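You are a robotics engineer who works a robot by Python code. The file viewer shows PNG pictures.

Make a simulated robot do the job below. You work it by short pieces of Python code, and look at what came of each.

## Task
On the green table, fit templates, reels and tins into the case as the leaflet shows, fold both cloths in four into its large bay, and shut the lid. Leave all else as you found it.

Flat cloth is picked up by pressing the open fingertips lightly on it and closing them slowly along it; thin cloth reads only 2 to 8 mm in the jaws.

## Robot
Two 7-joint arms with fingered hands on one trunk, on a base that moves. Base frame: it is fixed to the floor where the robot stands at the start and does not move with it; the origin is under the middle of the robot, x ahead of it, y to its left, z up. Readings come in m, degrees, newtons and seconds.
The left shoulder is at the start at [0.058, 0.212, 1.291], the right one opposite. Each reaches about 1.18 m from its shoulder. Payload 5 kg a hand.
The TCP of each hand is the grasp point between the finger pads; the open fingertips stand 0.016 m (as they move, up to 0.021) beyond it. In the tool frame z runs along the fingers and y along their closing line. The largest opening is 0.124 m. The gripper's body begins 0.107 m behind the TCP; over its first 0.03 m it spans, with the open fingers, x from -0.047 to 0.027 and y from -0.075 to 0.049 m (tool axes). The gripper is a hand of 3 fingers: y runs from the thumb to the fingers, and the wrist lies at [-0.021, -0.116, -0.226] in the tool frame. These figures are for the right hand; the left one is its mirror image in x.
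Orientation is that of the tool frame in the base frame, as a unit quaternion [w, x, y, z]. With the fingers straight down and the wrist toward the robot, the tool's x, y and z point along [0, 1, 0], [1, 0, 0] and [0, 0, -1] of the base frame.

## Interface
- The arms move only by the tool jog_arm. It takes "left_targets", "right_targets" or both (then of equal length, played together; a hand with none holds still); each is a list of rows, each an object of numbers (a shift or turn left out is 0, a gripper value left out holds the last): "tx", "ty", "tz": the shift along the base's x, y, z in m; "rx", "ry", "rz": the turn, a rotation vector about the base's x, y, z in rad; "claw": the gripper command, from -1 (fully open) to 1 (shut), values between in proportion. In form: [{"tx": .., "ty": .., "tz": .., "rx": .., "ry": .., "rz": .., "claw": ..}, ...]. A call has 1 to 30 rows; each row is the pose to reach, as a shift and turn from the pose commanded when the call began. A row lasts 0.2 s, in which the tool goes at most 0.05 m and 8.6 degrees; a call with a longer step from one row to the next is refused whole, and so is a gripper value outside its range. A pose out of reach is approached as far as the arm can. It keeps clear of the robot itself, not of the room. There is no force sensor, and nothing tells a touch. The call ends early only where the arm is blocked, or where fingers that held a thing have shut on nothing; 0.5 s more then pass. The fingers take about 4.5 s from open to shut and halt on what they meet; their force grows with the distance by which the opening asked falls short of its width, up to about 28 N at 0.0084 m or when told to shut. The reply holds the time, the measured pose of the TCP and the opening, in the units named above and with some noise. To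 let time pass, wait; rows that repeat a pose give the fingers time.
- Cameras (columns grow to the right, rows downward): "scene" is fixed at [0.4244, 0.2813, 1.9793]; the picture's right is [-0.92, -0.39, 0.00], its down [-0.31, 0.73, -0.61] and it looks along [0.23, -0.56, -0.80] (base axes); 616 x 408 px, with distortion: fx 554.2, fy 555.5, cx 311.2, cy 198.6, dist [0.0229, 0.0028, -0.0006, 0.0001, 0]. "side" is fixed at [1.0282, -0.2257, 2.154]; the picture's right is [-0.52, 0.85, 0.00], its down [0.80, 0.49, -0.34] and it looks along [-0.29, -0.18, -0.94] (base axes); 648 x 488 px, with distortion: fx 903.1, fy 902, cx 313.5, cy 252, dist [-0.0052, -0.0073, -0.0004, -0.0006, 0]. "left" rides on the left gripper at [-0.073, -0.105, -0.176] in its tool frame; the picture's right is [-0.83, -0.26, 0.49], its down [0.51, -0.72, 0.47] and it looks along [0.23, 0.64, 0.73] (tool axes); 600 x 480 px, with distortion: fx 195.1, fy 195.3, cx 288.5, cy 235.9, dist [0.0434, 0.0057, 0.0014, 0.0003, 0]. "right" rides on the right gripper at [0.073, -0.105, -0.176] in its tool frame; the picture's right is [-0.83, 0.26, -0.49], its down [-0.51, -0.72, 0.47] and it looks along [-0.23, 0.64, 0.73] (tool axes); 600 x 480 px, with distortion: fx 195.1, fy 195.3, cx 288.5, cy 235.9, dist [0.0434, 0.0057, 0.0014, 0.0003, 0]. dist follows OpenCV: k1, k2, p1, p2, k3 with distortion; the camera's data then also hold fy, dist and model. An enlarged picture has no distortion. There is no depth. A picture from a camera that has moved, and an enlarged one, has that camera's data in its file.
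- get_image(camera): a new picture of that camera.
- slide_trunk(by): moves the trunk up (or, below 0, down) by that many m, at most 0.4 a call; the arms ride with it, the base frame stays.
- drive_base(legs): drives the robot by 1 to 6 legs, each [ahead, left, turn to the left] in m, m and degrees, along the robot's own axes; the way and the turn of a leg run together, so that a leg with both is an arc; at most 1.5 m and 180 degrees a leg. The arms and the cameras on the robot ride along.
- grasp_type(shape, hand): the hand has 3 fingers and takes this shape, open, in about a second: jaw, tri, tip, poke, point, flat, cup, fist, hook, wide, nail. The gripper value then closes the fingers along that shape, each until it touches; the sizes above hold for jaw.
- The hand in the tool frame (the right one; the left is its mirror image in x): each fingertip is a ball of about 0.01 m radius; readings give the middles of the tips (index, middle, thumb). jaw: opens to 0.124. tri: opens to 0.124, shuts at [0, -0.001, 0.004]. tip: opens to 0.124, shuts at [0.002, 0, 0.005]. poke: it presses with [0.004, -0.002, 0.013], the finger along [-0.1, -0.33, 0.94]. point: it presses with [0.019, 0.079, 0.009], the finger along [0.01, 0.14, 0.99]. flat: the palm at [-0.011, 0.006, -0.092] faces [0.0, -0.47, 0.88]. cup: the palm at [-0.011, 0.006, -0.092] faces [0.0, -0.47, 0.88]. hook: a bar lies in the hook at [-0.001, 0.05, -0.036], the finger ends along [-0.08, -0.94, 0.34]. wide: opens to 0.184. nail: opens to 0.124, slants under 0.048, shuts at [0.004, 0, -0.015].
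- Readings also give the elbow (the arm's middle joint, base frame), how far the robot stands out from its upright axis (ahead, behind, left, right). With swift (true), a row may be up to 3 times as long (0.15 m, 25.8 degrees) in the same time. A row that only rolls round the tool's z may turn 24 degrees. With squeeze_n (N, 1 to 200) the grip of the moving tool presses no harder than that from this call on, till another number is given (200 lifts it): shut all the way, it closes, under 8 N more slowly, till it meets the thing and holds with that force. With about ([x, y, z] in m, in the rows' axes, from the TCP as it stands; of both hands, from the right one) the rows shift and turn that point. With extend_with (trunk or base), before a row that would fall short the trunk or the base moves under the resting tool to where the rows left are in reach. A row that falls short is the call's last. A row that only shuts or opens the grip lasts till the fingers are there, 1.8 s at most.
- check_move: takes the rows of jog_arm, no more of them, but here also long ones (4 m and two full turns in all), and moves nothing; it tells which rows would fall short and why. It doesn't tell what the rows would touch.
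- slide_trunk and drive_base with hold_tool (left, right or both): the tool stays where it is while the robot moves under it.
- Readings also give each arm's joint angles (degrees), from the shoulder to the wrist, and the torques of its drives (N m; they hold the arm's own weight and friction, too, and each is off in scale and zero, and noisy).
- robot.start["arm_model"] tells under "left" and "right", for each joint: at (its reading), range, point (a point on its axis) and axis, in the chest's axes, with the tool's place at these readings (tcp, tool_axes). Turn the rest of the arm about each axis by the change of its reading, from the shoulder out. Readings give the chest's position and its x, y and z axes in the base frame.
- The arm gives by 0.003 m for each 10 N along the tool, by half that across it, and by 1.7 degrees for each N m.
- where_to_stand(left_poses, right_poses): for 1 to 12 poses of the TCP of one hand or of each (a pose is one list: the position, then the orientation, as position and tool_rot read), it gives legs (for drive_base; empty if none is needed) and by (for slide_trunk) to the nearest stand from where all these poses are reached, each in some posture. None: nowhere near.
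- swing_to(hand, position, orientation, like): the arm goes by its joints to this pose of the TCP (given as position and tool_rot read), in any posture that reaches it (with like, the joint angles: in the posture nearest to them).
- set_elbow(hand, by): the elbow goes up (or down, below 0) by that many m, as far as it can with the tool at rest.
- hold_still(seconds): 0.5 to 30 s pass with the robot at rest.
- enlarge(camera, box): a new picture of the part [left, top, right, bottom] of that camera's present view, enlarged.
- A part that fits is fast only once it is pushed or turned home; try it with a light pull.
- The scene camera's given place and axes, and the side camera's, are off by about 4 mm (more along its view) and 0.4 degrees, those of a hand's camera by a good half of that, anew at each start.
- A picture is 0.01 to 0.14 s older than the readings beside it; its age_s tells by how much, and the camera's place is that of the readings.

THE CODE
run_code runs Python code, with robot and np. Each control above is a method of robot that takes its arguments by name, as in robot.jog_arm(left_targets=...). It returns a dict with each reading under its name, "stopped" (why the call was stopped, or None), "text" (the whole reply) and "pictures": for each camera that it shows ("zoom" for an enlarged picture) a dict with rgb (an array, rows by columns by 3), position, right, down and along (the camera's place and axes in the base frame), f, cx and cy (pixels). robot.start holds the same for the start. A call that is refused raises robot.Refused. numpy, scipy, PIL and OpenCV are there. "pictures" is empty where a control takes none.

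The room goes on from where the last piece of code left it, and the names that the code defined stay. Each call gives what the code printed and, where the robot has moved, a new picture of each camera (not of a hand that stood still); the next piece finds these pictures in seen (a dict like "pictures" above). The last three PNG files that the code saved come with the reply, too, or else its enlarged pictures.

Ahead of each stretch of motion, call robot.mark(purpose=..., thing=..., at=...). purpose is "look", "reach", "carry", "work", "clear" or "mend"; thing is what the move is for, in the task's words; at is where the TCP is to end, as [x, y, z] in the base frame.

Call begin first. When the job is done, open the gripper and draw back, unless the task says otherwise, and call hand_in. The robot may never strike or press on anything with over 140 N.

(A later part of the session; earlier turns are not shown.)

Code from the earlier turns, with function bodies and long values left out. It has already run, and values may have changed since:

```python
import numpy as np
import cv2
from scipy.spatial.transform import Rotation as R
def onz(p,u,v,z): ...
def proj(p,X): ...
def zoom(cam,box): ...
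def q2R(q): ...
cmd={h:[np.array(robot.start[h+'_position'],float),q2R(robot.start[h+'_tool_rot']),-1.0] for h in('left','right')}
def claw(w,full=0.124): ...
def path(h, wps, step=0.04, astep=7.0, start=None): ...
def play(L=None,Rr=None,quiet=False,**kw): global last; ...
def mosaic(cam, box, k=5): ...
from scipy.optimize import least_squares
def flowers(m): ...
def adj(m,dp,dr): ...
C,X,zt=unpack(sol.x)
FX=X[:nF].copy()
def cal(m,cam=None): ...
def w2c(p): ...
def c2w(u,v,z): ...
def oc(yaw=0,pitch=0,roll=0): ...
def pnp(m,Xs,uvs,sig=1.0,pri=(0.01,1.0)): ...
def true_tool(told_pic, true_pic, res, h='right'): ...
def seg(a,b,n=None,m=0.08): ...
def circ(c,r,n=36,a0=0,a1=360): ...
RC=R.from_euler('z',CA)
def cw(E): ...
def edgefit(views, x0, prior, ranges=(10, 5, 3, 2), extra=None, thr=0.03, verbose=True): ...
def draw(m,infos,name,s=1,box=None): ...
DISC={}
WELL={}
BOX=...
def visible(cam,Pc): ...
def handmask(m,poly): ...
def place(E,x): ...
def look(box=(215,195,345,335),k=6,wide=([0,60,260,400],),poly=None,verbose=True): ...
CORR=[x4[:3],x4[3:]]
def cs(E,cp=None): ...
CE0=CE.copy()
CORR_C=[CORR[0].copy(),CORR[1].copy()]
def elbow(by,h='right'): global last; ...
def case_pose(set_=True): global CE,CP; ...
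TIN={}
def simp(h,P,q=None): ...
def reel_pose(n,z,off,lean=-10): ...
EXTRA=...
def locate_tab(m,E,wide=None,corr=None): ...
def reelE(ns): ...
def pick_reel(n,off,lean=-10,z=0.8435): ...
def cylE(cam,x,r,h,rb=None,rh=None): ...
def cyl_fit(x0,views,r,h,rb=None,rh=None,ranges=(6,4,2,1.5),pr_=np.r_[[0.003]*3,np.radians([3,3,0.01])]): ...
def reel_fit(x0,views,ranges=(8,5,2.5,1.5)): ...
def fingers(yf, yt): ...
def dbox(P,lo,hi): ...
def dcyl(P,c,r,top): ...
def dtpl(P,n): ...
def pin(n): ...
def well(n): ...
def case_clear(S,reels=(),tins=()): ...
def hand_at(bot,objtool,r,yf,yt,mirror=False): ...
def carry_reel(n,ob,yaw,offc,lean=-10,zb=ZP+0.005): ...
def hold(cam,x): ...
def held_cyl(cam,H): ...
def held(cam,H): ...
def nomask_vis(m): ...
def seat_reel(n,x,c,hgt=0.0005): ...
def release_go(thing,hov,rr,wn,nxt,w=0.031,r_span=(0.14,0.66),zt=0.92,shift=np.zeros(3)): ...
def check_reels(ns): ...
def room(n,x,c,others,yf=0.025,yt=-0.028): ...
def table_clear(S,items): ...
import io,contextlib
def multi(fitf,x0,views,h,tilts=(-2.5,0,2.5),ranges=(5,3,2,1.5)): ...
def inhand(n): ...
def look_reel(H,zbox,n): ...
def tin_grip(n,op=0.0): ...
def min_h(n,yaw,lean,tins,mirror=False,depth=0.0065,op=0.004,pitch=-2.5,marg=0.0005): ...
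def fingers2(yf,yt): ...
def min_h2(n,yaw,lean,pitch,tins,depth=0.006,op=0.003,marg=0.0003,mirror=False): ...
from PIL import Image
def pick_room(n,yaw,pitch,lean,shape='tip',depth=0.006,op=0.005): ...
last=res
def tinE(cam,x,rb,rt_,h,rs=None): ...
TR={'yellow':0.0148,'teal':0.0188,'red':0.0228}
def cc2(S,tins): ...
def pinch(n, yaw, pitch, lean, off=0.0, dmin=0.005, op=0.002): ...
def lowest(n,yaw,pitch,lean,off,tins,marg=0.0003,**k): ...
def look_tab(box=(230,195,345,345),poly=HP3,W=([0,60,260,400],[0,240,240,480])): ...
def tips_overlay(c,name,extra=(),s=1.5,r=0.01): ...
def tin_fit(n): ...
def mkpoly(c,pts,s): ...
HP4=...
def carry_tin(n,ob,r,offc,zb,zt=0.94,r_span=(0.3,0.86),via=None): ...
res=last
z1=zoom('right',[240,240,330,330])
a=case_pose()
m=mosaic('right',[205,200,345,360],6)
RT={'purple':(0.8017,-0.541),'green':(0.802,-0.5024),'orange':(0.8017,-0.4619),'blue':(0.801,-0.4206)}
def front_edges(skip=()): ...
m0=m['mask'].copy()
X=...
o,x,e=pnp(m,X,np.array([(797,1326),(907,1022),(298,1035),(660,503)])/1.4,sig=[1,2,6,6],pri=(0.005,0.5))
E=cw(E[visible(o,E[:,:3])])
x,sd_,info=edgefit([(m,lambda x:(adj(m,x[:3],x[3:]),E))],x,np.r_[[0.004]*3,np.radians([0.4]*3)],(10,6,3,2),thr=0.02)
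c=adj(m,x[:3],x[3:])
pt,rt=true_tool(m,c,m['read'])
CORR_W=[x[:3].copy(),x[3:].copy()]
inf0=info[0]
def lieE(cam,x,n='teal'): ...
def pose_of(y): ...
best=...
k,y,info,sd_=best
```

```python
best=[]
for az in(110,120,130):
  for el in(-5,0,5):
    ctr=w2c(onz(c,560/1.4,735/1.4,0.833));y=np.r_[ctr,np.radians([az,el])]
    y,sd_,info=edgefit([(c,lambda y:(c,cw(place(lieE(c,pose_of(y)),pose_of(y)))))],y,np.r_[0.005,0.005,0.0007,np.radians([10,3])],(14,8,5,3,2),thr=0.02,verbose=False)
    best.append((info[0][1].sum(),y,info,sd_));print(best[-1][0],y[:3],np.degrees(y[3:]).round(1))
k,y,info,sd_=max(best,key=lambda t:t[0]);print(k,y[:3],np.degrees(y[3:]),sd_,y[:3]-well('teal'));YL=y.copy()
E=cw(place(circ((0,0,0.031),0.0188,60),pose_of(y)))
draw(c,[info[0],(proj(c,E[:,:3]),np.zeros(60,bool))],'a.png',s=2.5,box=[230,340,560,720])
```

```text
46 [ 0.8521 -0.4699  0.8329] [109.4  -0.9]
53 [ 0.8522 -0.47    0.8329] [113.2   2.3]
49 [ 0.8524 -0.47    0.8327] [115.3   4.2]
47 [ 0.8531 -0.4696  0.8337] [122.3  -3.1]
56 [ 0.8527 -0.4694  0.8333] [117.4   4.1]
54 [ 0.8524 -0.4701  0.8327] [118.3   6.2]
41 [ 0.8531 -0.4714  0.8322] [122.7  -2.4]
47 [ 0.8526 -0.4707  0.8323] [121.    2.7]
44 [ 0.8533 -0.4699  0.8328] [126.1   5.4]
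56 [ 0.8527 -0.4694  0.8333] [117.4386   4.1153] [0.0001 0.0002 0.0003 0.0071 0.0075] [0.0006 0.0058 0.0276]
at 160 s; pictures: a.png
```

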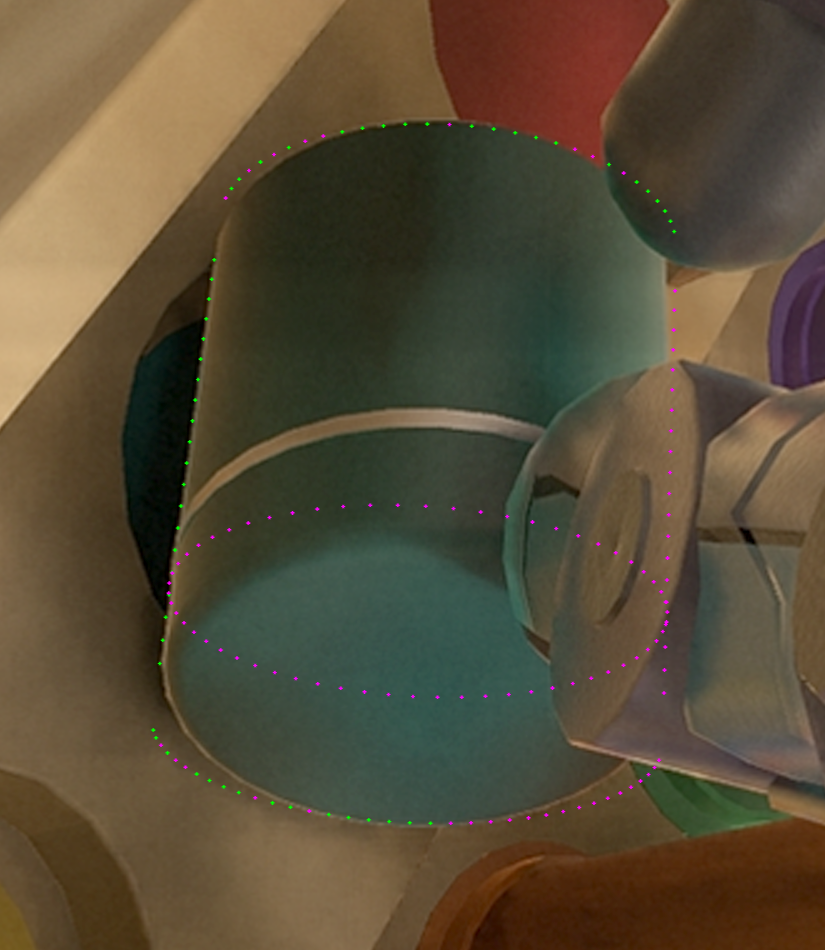

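```python
cv_=lambda L:(np.array(L,float)+0.5)/2.5-0.5+[230,340]
PB=cv_([(222,228),(250,182),(300,147),(360,126),(420,120),(480,126),(540,139),(590,157)]);PS=cv_([(212,270),(198,400),(185,500),(163,660),(666,290),(668,350)])
PT=cv_([(168,700),(200,752),(260,797),(340,820),(420,826),(500,818),(570,795),(622,765)]);PM=cv_([(195,502),(240,463),(300,436),(360,421),(420,417),(480,423),(535,434)])
def dcurve(uv,P):
    a,b=uv[:-1],uv[1:];d=b-a;t=np.clip(((P[:,None]-a)*d).sum(2)/(d*d).sum(1),0,1);q=a+t[...,None]*d;D=np.linalg.norm(P[:,None]-q,axis=2);i=D.argmin(1);j=np.arange(len(P))
    return D[j,i]*np.sign(np.cross(d[i],P-q[j,i]))
def res_(y):
    x=pose_of(y);pj=lambda E:proj(c,cw(place(E,x))[:,:3]);cl=lambda z,r:pj(np.vstack([circ((0,0,z),r,90),circ((0,0,z),r,1)]))
    E=lieE(c,x);s1=pj(E[-40:-20][[0,-1]]);s2=pj(E[-20:][[0,-1]]);ln=lambda s,P:np.cross((s[1]-s[0])/np.linalg.norm(s[1]-s[0]),P-s[0])
    a,b=ln(s1,PS),ln(s2,PS)
    return np.r_[dcurve(cl(0.0003,0.0186),PB),dcurve(cl(0.0408,0.0186),PT),dcurve(cl(y[5],0.019),PM),np.where(abs(a)<abs(b),a,b)]
s=least_squares(res_,np.r_[0.851,-0.474,0.828,np.radians([115,20]),0.028],x_scale=[.001,.001,.001,.02,.02,.001]);y=s.x;print(y[:3],np.degrees(y[3:5]),y[5],s.fun.round(1),np.sqrt(np.diag(np.linalg.inv(s.jac.T@s.jac))))
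x=pose_of(y);print('centre-well',y[:3]-well('teal'),'bottom centre-well',x[:3]-well('teal'));YL=y.copy()
B=place(circ((0,0,0),0.0188,72),x)[:,:3]-well('teal');print('lowest',B[B[:,2].argmin()],'max radius below rim',np.hypot(*B[B[:,2]<0.0089][:,:2].T).max() if (B[:,2]<0.0089).any() else None)
E=cw(place(np.vstack([lieE(c,x),circ((0,0,y[5]),0.019,60)]),x))
draw(c,[(proj(c,E[:,:3]),np.ones(len(E),bool))],'a.png',s=2.5,box=[230,340,560,720])
```

```text
[ 0.8514 -0.473   0.8294] [111.2838  13.7019] 0.029718856885062483 [ 0.6  0.5  0.2  0.1 -0.6 -1.8 -1.3  0.7 -0.8 -1.1  1.1  0.7  0.2 -0.3 -1.4 -1.4 -0.2 -0.6 -0.5  0.2  0.4 -0.1  0.5  1.4  0.4  0.4  1.  -2.  -2.4] [0.0001 0.0002 0.0003 0.0122 0.0134 0.0005]
centre-well [-0.0008  0.0022  0.0237] bottom centre-well [ 0.0064 -0.0164  0.0189]
lowest [ 0.0052 -0.0121  0.0006] max radius below rim 0.021794579117412366
at 160 s; pictures: a.png
```

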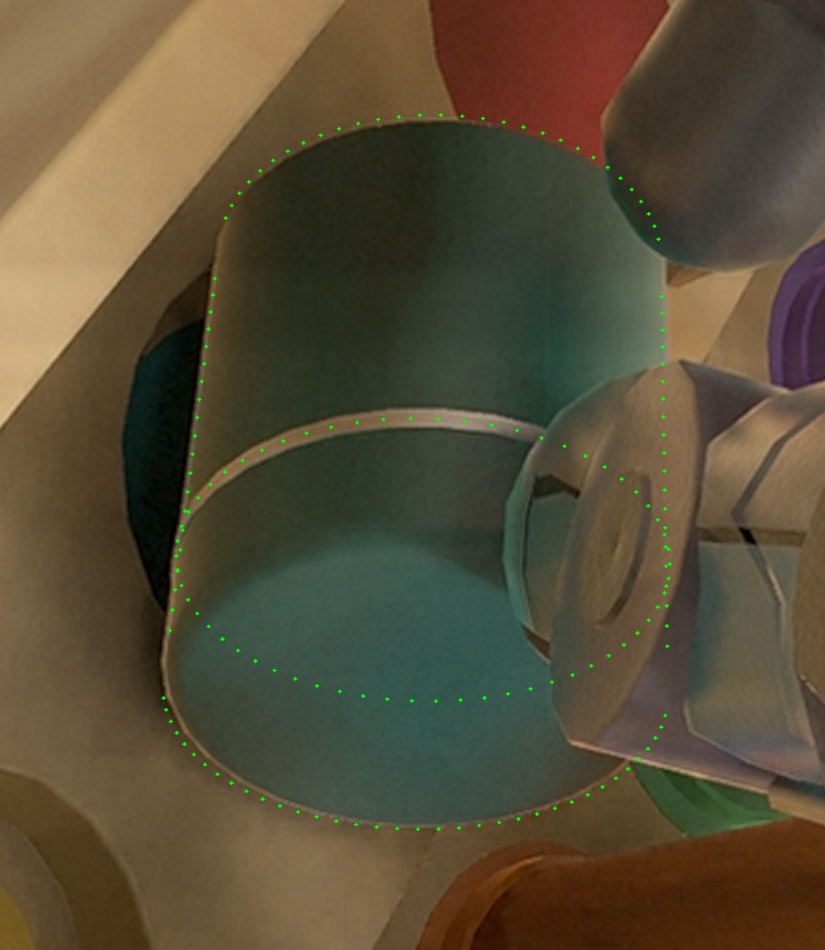

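```python
cA=c;PA=(PB,PS,PT,PM)
pt,rt=c['tool'];T=w2c(pt+rt.apply(np.array(c['read']['right_fingertips'])[[0,2]]));print('tips',T)
def dtin(P,y,n='teal'):
    ax=np.array([np.cos(y[3])*np.cos(y[4]),np.sin(y[3])*np.cos(y[4]),np.sin(y[4])]);d=P-y[:3];a=d@ax;rr_=np.linalg.norm(d-a[:,None]*ax,axis=1)
    q=np.c_[rr_-TR[n],np.abs(a)-0.021];return np.linalg.norm(np.maximum(q,0),axis=1)+np.minimum(q.max(1),0)
print('tip-tin',dtin(T,YL)-0.0095)
az=np.radians(111.3);A_=np.array([np.cos(az),np.sin(az),0]);W0=well('teal');Zv=np.array([0,0,1.])
sz=lambda s,z:W0+A_*s*1e-3+Zv*z*1e-3
TH=np.array([-0.0006,-0.0257,0.0035]);toff=c['toff'].copy()
def tpose(ball,r): return RC.apply(ball)-r.apply(TH)-toff
def tinat(el,piv=(-13,8.9),eta=10.5):
    e=np.radians(el);s=piv[0]+21*np.cos(e)-eta*np.sin(e);z=piv[1]+21*np.sin(e)+eta*np.cos(e);return np.r_[sz(s,z),az,e]
for yaw,pitch,lean in((-72,-20,-5),(-75,-20,-5),(-80,-20,-5),(-75,-25,-5),(-75,-15,-5)):
    r=oc(yaw,pitch,lean);Rc=RC.inv()*r;out=[];P=[]
    for ang in(28,40,55,70,85,100):
        b=sz(-13+55*np.cos(np.radians(ang)),8.9+55*np.sin(np.radians(ang)));S=fingers2(0.025,-0.0257);S=np.c_[Rc.apply(S[:,:3]-TH)+b,S[:,3]]
        y=tinat(np.clip(ang-19,14,90));k=cc2(S,[]);out.append('%d: %.0f %s, idx-tin %.0f'%(ang,k[0]*1e3,k[1],1e3*(dtin(S[10:,:3],y)-S[10:,3]).min()));P.append([tpose(b,r),r,0])
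    print(yaw,pitch,lean,out);simp('right',P)
```

```text
tips [[ 0.8634 -0.4866  0.8618]
 [ 0.8515 -0.4575  0.8623]]
tip-tin [0.0078 0.0008]
-72 -20 -5 ['28: 8 left, idx-tin 2', '40: 16 r_blue, idx-tin 12', '55: 20 r_orange, idx-tin 21', '70: 21 far, idx-tin 27', '85: 18 far, idx-tin 30', '100: 14 far, idx-tin 34']
sim right clear [0.11  0.077 0.066 0.135] at [5 0 5 0] of 6 margin 34 j3 err 0.0001 q [  88.   47. -113.   59.   36.  -69.  109.]
-75 -20 -5 ['28: 8 left, idx-tin 2', '40: 17 r_blue, idx-tin 12', '55: 20 r_orange, idx-tin 21', '70: 23 far, idx-tin 27', '85: 20 far, idx-tin 30', '100: 16 far, idx-tin 34']
sim right clear [0.11  0.076 0.066 0.135] at [5 0 5 0] of 6 margin 34 j3 err 0.0001 q [  88.   46. -112.   57.   38.  -71.  109.]
-80 -20 -5 ['28: 8 left, idx-tin 3', '40: 18 r_blue, idx-tin 12', '55: 20 r_orange, idx-tin 21', '70: 26 r_orange, idx-tin 27', '85: 23 far, idx-tin 30', '100: 19 far, idx-tin 34']
sim right clear [0.11  0.075 0.066 0.134] at [5 0 5 0] of 6 margin 35 j3 err 0.0001 q [  87.   44. -112.   54.   40.  -74.  110.]
-75 -25 -5 ['28: 4 left, idx-tin 6', '40: 15 left, idx-tin 15', '55: 20 r_orange, idx-tin 23', '70: 25 far, idx-tin 28', '85: 23 far, idx-tin 31', '100: 19 far, idx-tin 35']
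sim right clear [0.12  0.075 0.077 0.121] at [5 0 5 0] of 6 margin 32 j3 err 0.0001 q [  87.   46. -114.   58.   33.  -73.  114.]
-75 -15 -5 ['28: 12 r_blue, idx-tin -2', '40: 18 r_blue, idx-tin 8', '55: 20 r_orange, idx-tin 18', '70: 21 far, idx-tin 25', '85: 17 far, idx-tin 29', '100: 13 far, idx-tin 33']
sim right clear [0.1   0.078 0.056 0.147] at [5 0 5 0] of 6 margin 36 j3 err 0.0001 q [  88.   47. -110.   56.   42.  -68.  105.]
at 160 s; pictures: none, as the robot has not moved
```

```python
rP=oc(-76,-22,-5);r0=cmd['right'][1]
rm=R.from_rotvec((rP*r0.inv()).as_rotvec()*0.6)*r0
arc=lambda ang,rad,piv=(-13,8.9):sz(piv[0]+rad*np.cos(np.radians(ang)),piv[1]+rad*np.sin(np.radians(ang)))
P=path('right',[dict(p=tpose(sz(31,61),rm),r=rm,c=claw(0.031),n=2),dict(p=tpose(sz(37,52),rP),r=rP,n=2),dict(p=tpose(arc(31,57),rP),n=2)])
for p,r,_ in P:
    S=fingers2(0.025,-0.0257);S=np.c_[w2c(p+toff+r.apply(S[:,:3])),S[:,3]];print(cc2(S,[]),(dtin(S[:,:3],YL)-S[:,3]).min().round(4))
if simp('right',P):
    robot.mark(purpose='mend',thing='teal tin',at=P[-1][0].tolist())
    res=play(None,P);print(res['right_fingertips'])
```

```text
(np.float64(0.022117602769481257), 'r_orange') 0.005
(np.float64(0.019169352069829795), 'r_orange') 0.0091
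(np.float64(0.018546311826332974), 'r_orange') 0.0085
(np.float64(0.014625116654891662), 'r_blue') 0.0094
(np.float64(0.011986722438894468), 'left') 0.0072
(np.float64(0.008446789679443843), 'left') 0.005
sim right clear [0.139 0.077 0.093 0.133] at [0 5 0 5] of 6 margin 34 j3 err 0.0001 q [  86.   46. -113.   65.   35.  -78.  117.]
right pos [ 0.8688 -0.4048  0.8574] err [-0.0004 -0.0002 -0.0014] rot err [-0.1 -0.1 -0.3] open 0.0283 elbow [0.4511, -0.309, 1.268] q [86.1, 45.7, -113.4, 64.7, 34.7, -78.2, 117.5]
t 162.2 stopped None
[[0.0013, 0.0252, 0.0051], [-0.0126, -0.0039, -0.0567], [-0.0005, -0.0254, 0.0038]]
at 162 s; pictures: scene, right, side
```

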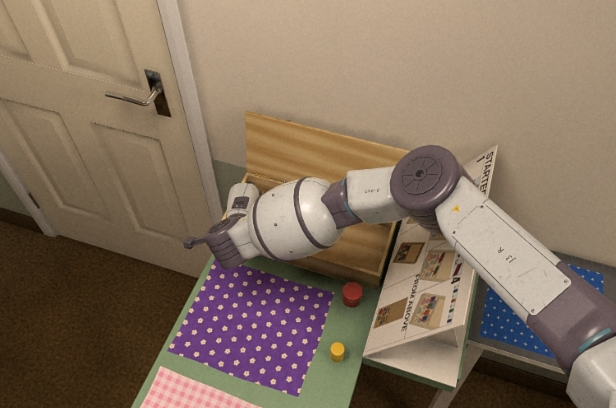

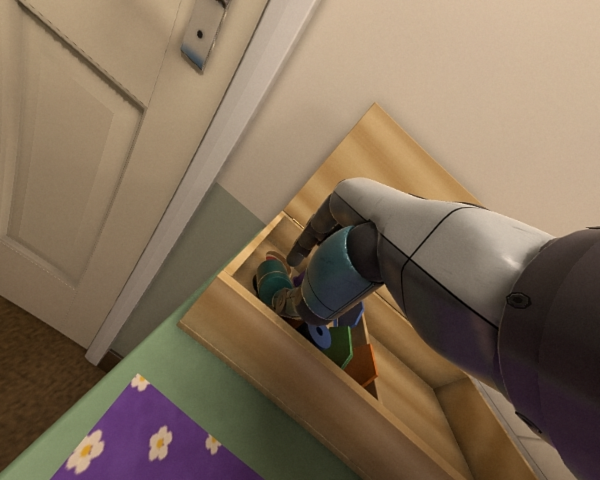

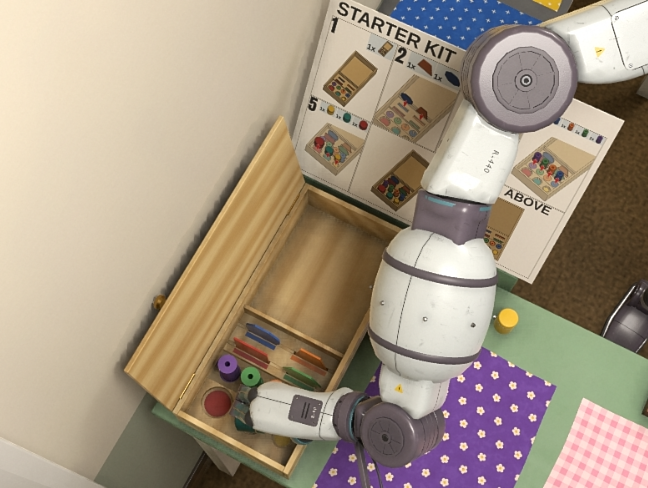

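```python
def wall_edges():
    E=[seg((0.8935,-0.56,0.8677),(0.8935,-0.40,0.8677),30),seg((0.80,-0.3964,0.8677),(0.89,-0.3964,0.8677),25)]
    return cs(np.vstack(E))
def look_front(box=(205,200,365,375),poly=HP4,skip=(),corr=None,ranges=(10,6,3,2),extra=None,W=([0,300,300,480],)):
    m=mosaic('right',box,6);m['read']=dict(last);m['mask']=handmask(m,poly);m0=m['mask'].copy();x=np.r_[(corr or CORR_W)[0],(corr or CORR_W)[1]]
    E=front_edges(skip) if extra is None else np.vstack([front_edges(skip),extra]);E=cw(E[visible(adj(m,x[:3],x[3:]),E[:,:3])]);obs_=[]
    for b in W:
        w=zoom('right',b);f=flowers(w)
        if len(f)==0: continue
        cc=adj(w,x[:3],x[3:]);g=np.array([onz(cc,*p,0.7982) for p in f]);d=np.linalg.norm(g[:,None]-FX[None],axis=2);k=d.min(1)<0.008
        if k.any(): obs_.append((w,FX[d.argmin(1)[k]],f[k]))
    def ex(x):
        r=[((proj(adj(w,x[:3],x[3:]),X_)-uv)/0.4).ravel() for w,X_,uv in obs_];r=np.concatenate(r) if r else np.zeros(0);return np.sign(r)*np.sqrt(np.log1p(r*r))
    x,sd_,info=edgefit([(m,lambda x:(adj(m,x[:3],x[3:]),E))],x,np.r_[[0.003]*3,np.radians([0.25]*3)],ranges,thr=0.02,extra=ex)
    c=adj(m,x[:3],x[3:]);c['read']=m['read'];pt,rt=true_tool(m,c,m['read']);c['tool']=(pt,rt);c['toff']=pt-m['read']['right_position'];c['inf']=info[0];c['mask']=m0;c['corr']=[x[:3].copy(),x[3:].copy()]
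    print('flowers',sum(len(o[1]) for o in obs_),'corr',x[:3],np.degrees(x[3:]).round(2),'sd',sd_[:3],'toff',c['toff']);return c
c=look_front()
x=pose_of(YL);E=cw(place(np.vstack([lieE(c,x),circ((0,0,YL[5]),0.019,60)]),x))
print(tips_overlay(c,'a.png',[c['inf'],(proj(c,E[:,:3]),np.ones(len(E),bool))],s=1.4))
zs=cal(zoom('side',[205,375,313,456]),'side');E=cw(place(np.vstack([lieE(zs,x),circ((0,0,YL[5]),0.019,60)]),x));draw(zs,[(proj(zs,E[:,:3]),np.ones(len(E),bool))],'b.png',s=1.8)
```

```text
edges 92/360 rms 0.46 px
flowers 1 corr [ 0.0041 -0.0035 -0.0037] [-0.42  0.19  0.16] sd [0.0003 0.0001 0.0002] toff [ 0.0042 -0.0044 -0.0022]
[[ 0.8525 -0.4876  0.86  ]
 [ 0.8395 -0.442   0.842 ]]
at 162 s; pictures: a.png, b.png
```

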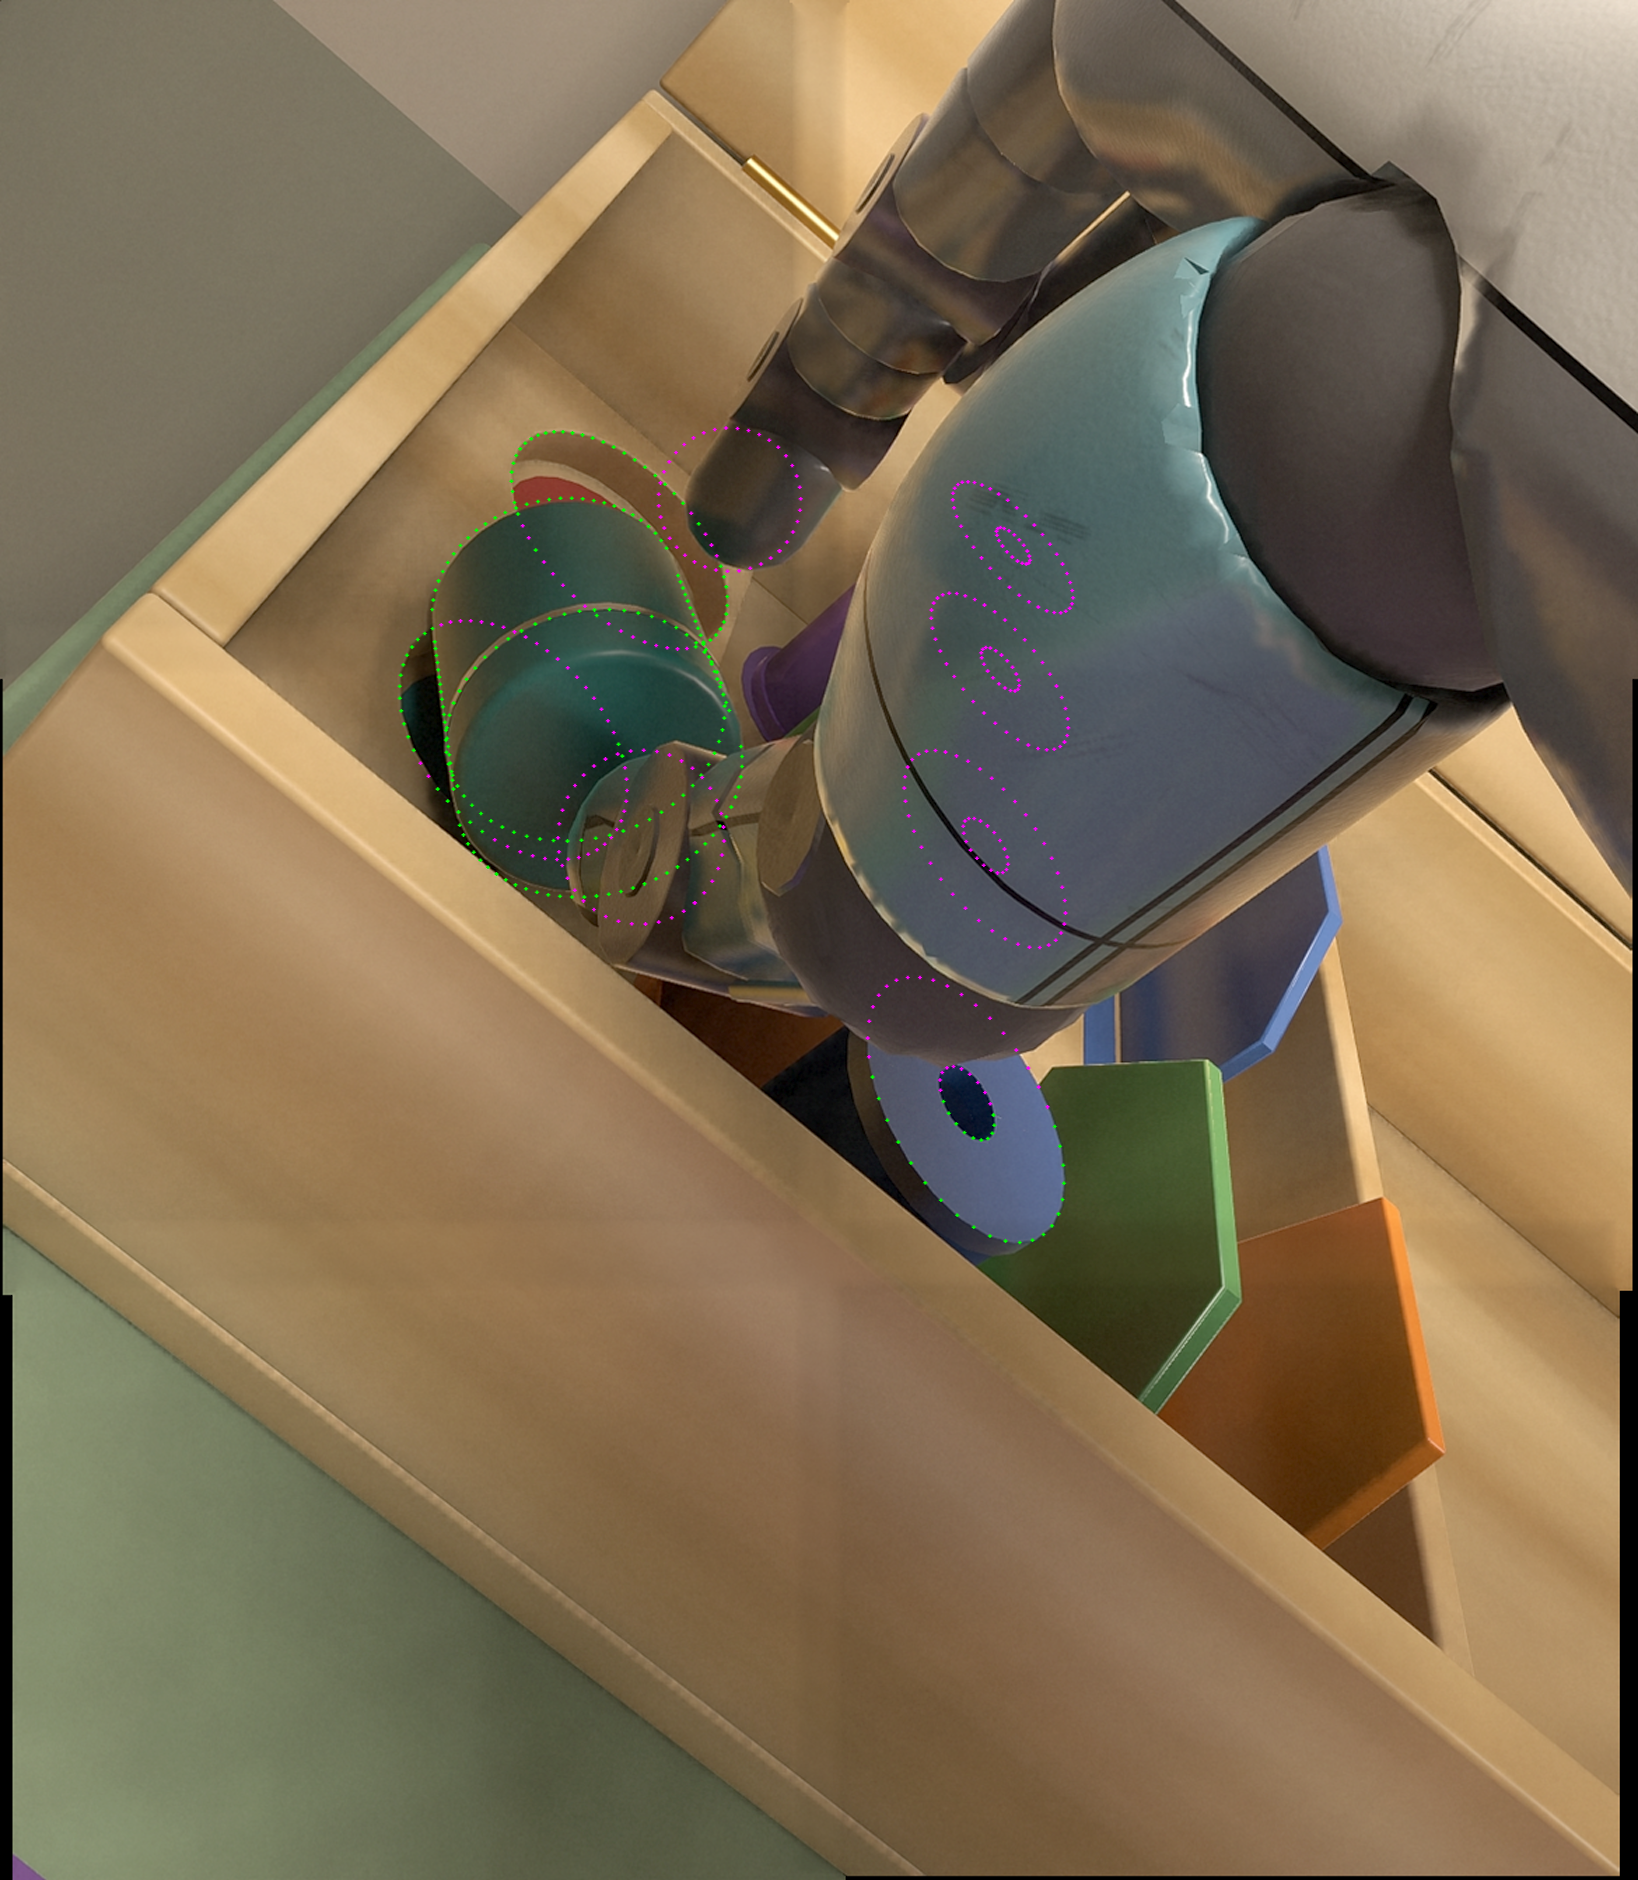

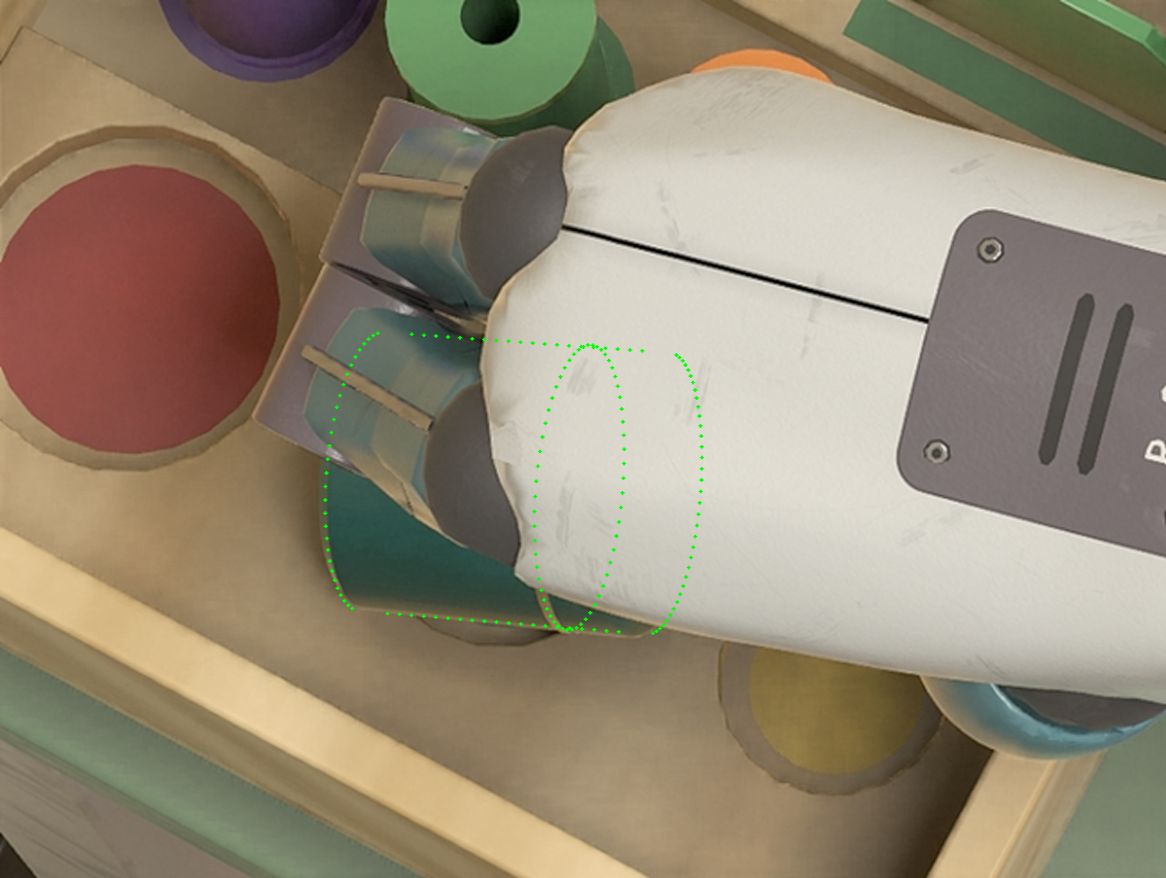

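```python
toff=c['toff']+np.array([0,0,-0.0005]);pv=(-15,8.9)
P=[[tpose(arc(31,55,pv),rP),rP,claw(0.031)],[tpose(arc(32.5,52.6,pv),rP),rP,claw(0.031)]]
for ang in np.r_[35,38.5,np.arange(43,104,5.5)]: P.append([tpose(arc(ang,52.5-0.5*(ang-32)/70,pv),rP),rP,claw(0.031)])
for p,r,_ in P[::3]+P[-1:]:
    S=fingers2(0.025,-0.0257);S=np.c_[w2c(p+toff+r.apply(S[:,:3])),S[:,3]];print(cc2(S,[]))
if simp('right',P):
    robot.mark(purpose='mend',thing='teal tin',at=P[-1][0].tolist())
    res=play(None,P);print(res['right_fingertips'])
    z1=zoom('right',[230,225,350,335]);Image.fromarray((255*(z1['rgb']/255.)**0.6).astype(np.uint8)).resize((1080,990),Image.LANCZOS).save('/tmp/z1.png')
```

```text
(np.float64(0.010349664508619202), 'left')
(np.float64(0.016830994552410404), 'r_blue')
(np.float64(0.02070157714619745), 'r_orange')
(np.float64(0.022131469070437677), 'far')
(np.float64(0.01897854808492011), 'far')
(np.float64(0.013820927389543857), 'far')
(np.float64(0.013820927389543857), 'far')
sim right clear [0.11  0.076 0.065 0.132] at [15  1 15  1] of 16 margin 34 j3 err 0.0001 q [  87.   45. -113.   56.   36.  -72.  111.]
right pos [ 0.8945 -0.4622  0.8829] err [-0.0007 -0.0001  0.0022] rot err [-0.   0.  -0.3] open 0.0308 elbow [0.455, -0.306, 1.273] q [87.0, 45.3, -112.6, 55.8, 36.6, -71.9, 110.9]
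t 165.8 stopped None
[[0.0013, 0.0252, 0.0051], [-0.0126, -0.0039, -0.0567], [-0.0009, -0.0232, 0.0031]]
at 166 s; pictures: scene, right, side, z1.png
```

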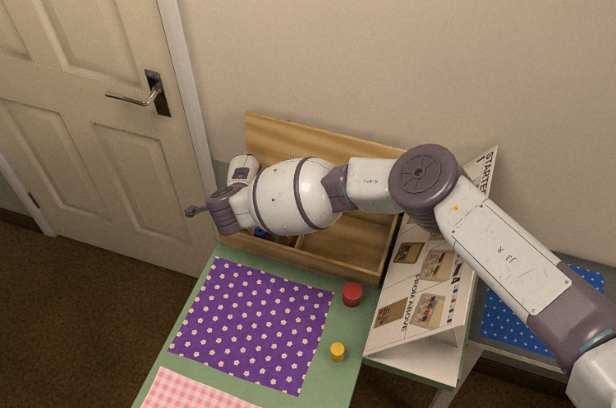

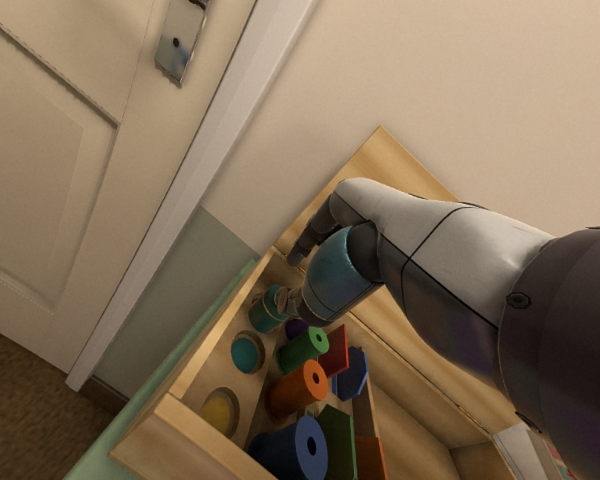

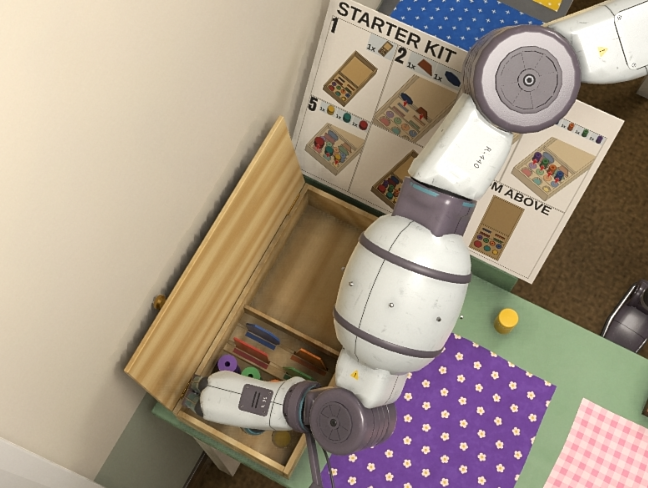

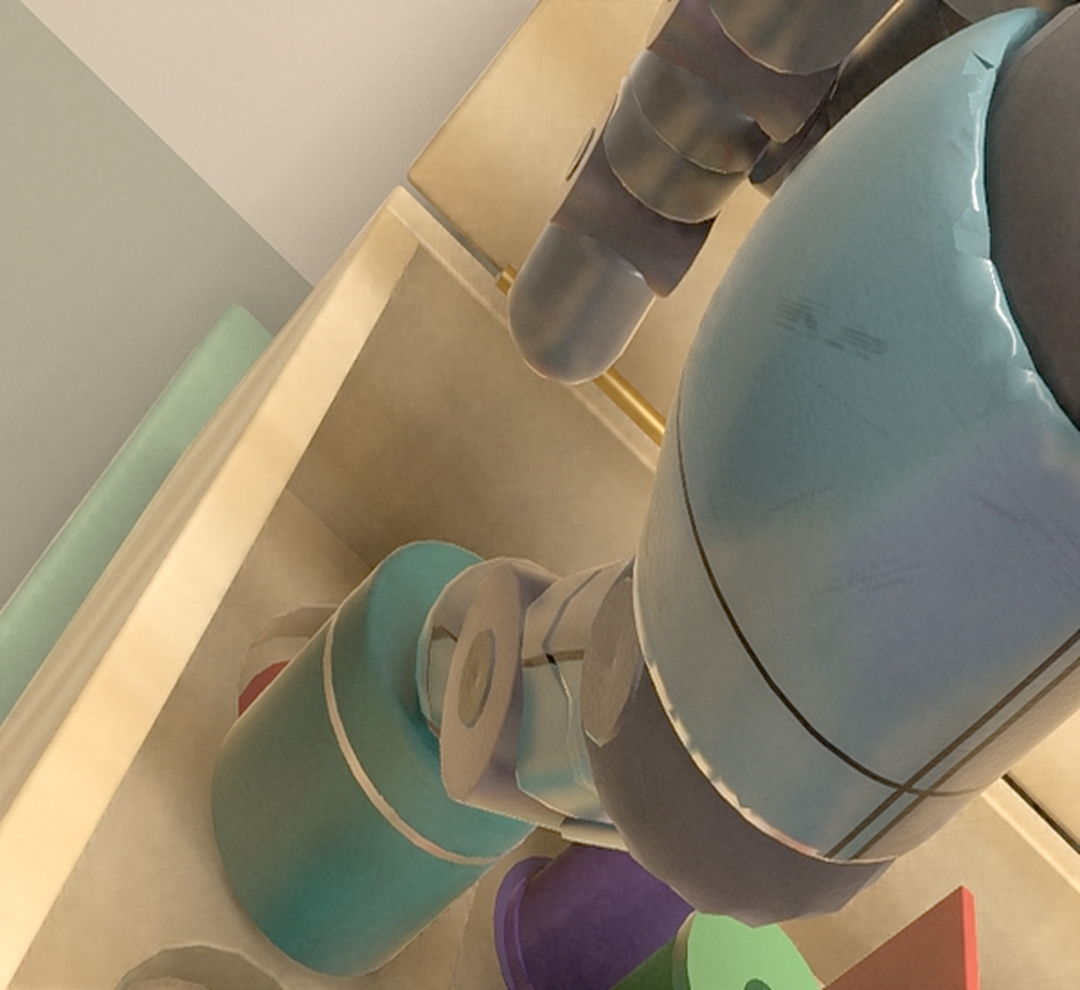

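```python
c=look_front(box=(195,215,345,440),corr=c['corr'],W=())
def seam_fit(n):
    rb={'red':0.0226,'teal':0.0187,'yellow':0.0147}[n]
    def f(x0,views,ranges=(5,3,2,1.5),pr_=np.r_[[0.003]*3,np.radians([3,3,0.01])]):
        x=np.array(x0,float)
        for rg_ in(ranges[:2],ranges[2:]):
            vs=[]
            for m in views:
                E=tinE(m,x,rb,rb,0.0405,rb);E=E[visible(m,place(E,x)[:,:3])];vs.append((m,lambda x,m=m,E=E:(m,cw(place(E,x)))))
            x,sd_,info=edgefit(vs,x,pr_,rg_,thr=0.02,verbose=False)
        f.sd=sd_;return x,info
    return f
best=None
for dv in(-0.03,-0.036,-0.042):
  for du in(0.004,0.008):
    with contextlib.redirect_stdout(io.StringIO()): x,info=multi(seam_fit('teal'),np.r_[W0+[du,dv,0.0089],0,0,0],[c],0.04,tilts=(-3,3),ranges=(12,6,3,1.5))
    k=info[0][1].sum();print(k,(x[:3]-W0).round(4),np.degrees(x[3:5]).round(1))
    if best is None or k>best[0]: best=(k,x,info)
k,x,info=best
E=cw(place(circ((0,0,0.029),0.019,60),x))
print(tips_overlay(c,'a.png',[c['inf'],info[0],(proj(c,E[:,:3]),np.zeros(60,bool))],s=1.3))
```

```text
edges 237/397 rms 0.54 px
flowers 0 corr [ 0.0032 -0.0036 -0.0034] [-0.46  0.11  0.22] sd [0.0002 0.0002 0.0002] toff [ 0.0037 -0.0047 -0.0018]
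38 [ 0.0043 -0.0357  0.0035] [1.3 0.3]
33 [ 0.0075 -0.0275  0.0081] [3.9 1.2]
45 [ 0.0032 -0.039   0.0082] [-0.6  0.7]
38 [ 0.0059 -0.0372  0.0101] [-2.5  2.4]
67 [ 0.003  -0.0403  0.0115] [-2.5  0.9]
35 [ 0.0055 -0.0382  0.0106] [4.4 2.3]
[[ 0.874  -0.5467  0.8859]
 [ 0.861  -0.503   0.8694]]
at 166 s; pictures: a.png
```

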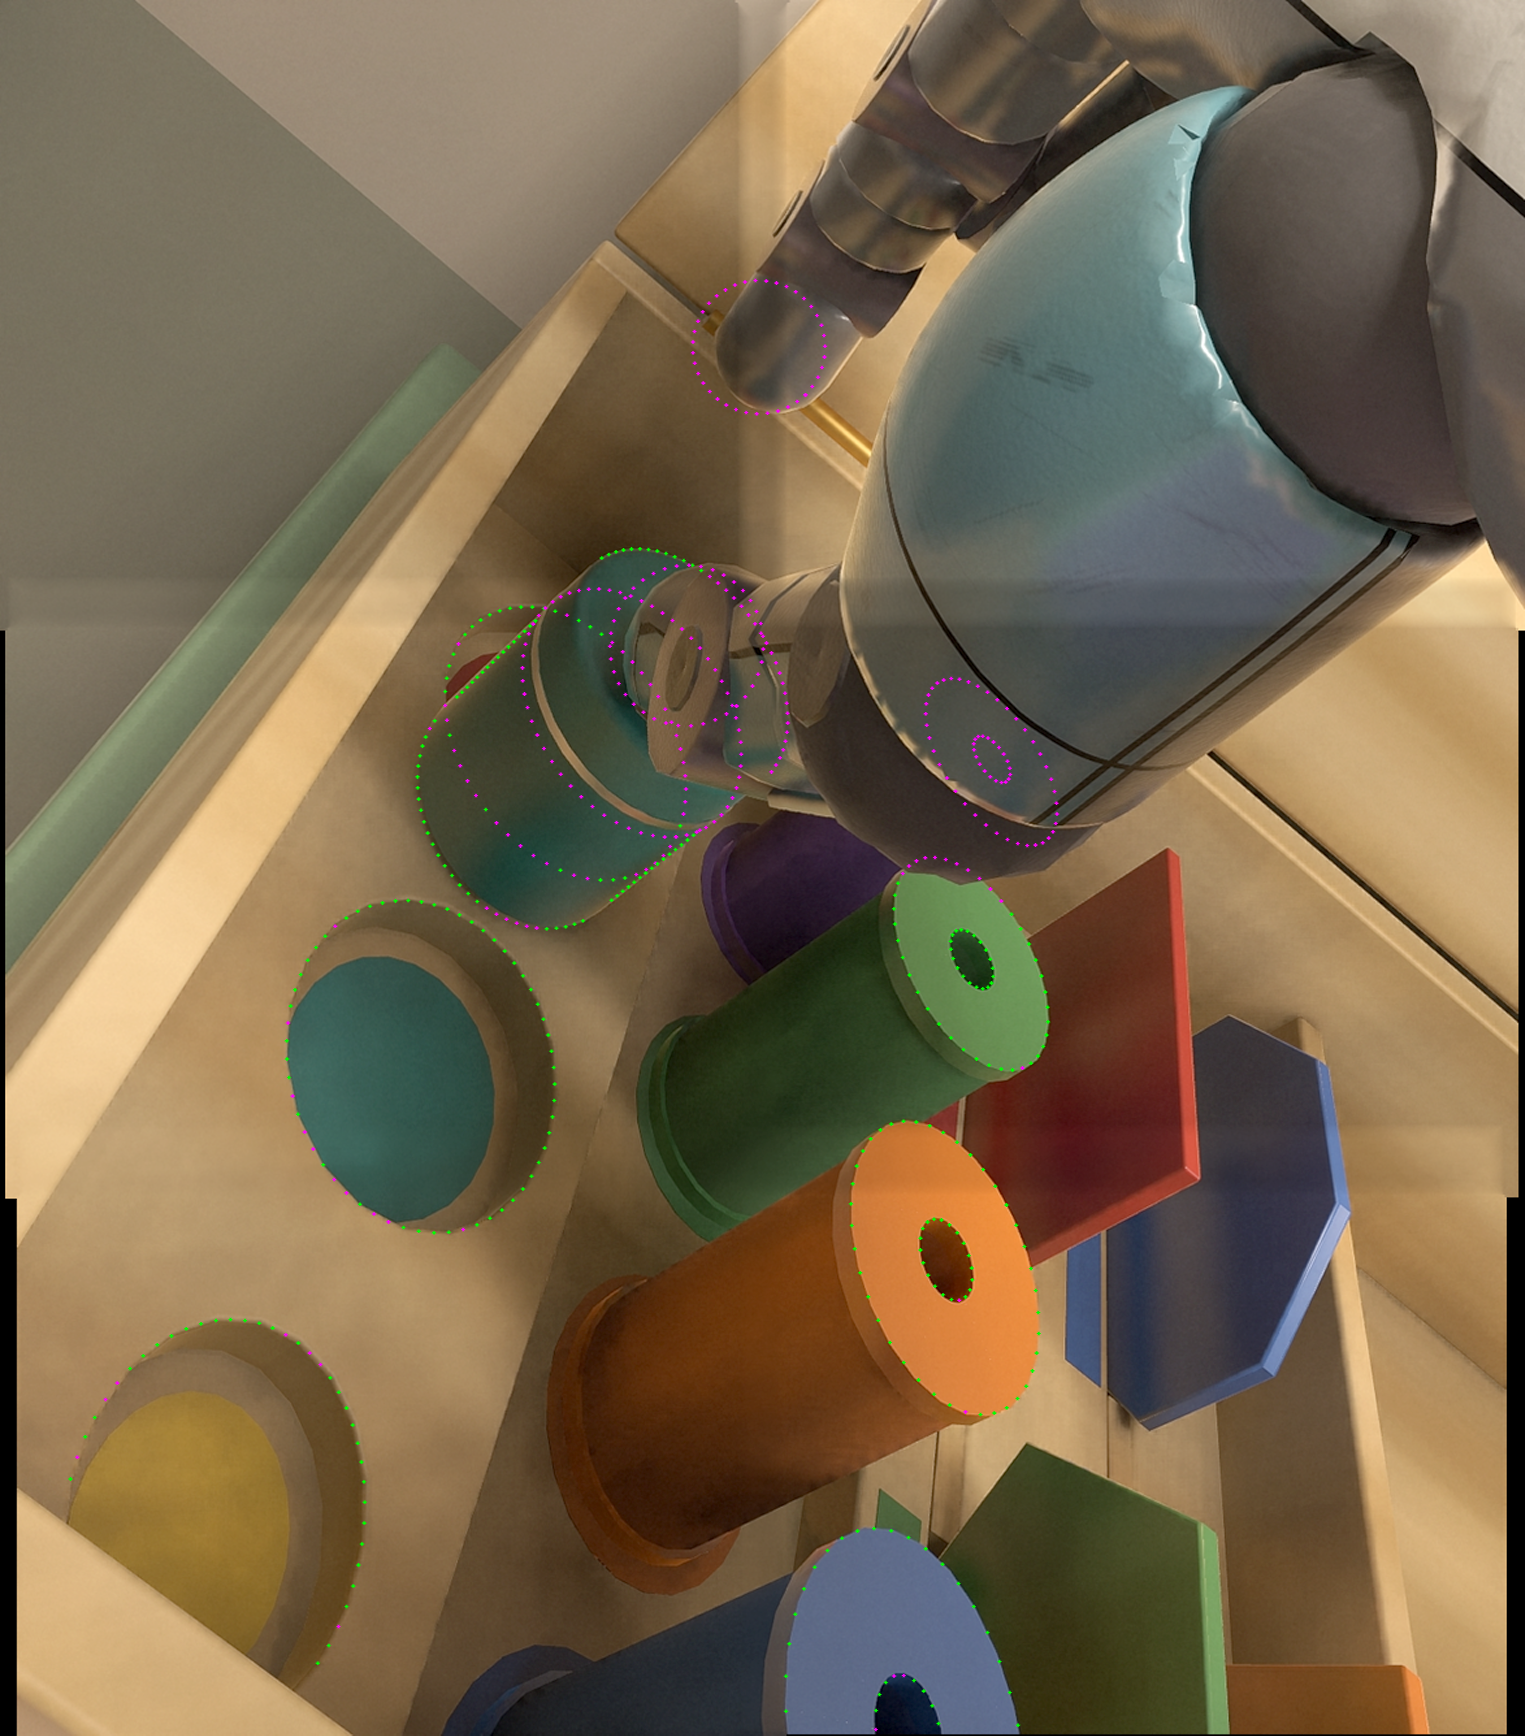

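```python
from scipy.ndimage import map_coordinates,gaussian_filter
def ridge_pts(m,x,z,r,rg=14):
    Q=R.from_rotvec(x[3:6]);o=Q.inv().apply(w2c(m['position'])-x[:3]);A=np.degrees(np.arctan2(o[1],o[0]))
    E=cw(place(circ((0,0,z),r,50,A-72,A+75),x));uv=proj(m,E[:,:3]);t=proj(m,E[:,:3]+1e-4*E[:,3:])-uv;t/=np.linalg.norm(t,axis=1)[:,None];n=np.c_[t[:,1],-t[:,0]]
    im=m['rgb'].astype(float);s_=np.arange(-rg,rg+0.01,0.25);out=[]
    for p,nn in zip(uv,n):
        if 'mask' in m and m['mask'][int(np.clip(p[1],0,m['mask'].shape[0]-1)),int(np.clip(p[0],0,m['mask'].shape[1]-1))]: continue
        q=p+s_[:,None]*nn;col=np.stack([map_coordinates(im[...,k],[q[:,1],q[:,0]],order=1) for k in range(3)],1);g=col.min(1)/(col.max(1)+5);g=g-np.median(g)
        i=g.argmax()
        if g[i]<0.12 or i<8 or i>len(g)-9: continue
        lo=i;hi=i
        while lo>0 and g[lo]>g[i]/2: lo-=1
        while hi<len(g)-1 and g[hi]>g[i]/2: hi+=1
        if lo>0 and hi<len(g)-1: out.append(p+nn*(s_[lo]+s_[hi])/2)
    return np.array(out)
for n in('teal','red'):
    x0=np.r_[TIN[n][:2],0.7975,0,0,0];PP=[(m_,ridge_pts(m_,x0,0.030,TR[n],8)) for m_ in(C['sd'],C['sc'])]
    def f(y): return np.concatenate([dcurve(proj(m_,cw(place(np.vstack([circ((0,0,y[0]),y[1],90),circ((0,0,y[0]),y[1],1)]),x0))[:,:3]),P) for m_,P in PP if len(P)])
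    s=least_squares(f,[0.03,TR[n]],x_scale=0.001,loss='soft_l1',f_scale=0.4);print(n,[len(P) for _,P in PP],s.x,s.fun.std())
x=best[1];Pm=ridge_pts(c,x,0.0305,0.019);print(len(Pm));XB=x.copy()
E=cw(place(circ((0,0,0.0305),0.019,60),x))
draw(c,[(Pm,np.ones(len(Pm),bool))],'a.png',s=3.5,box=[300,400,610,740])
```

```text
teal [43, 36] [0.032  0.0193] 0.4650924565132513
red [45, 44] [0.0319 0.023 ] 0.9955340564745856
10
at 166 s; pictures: a.png
```

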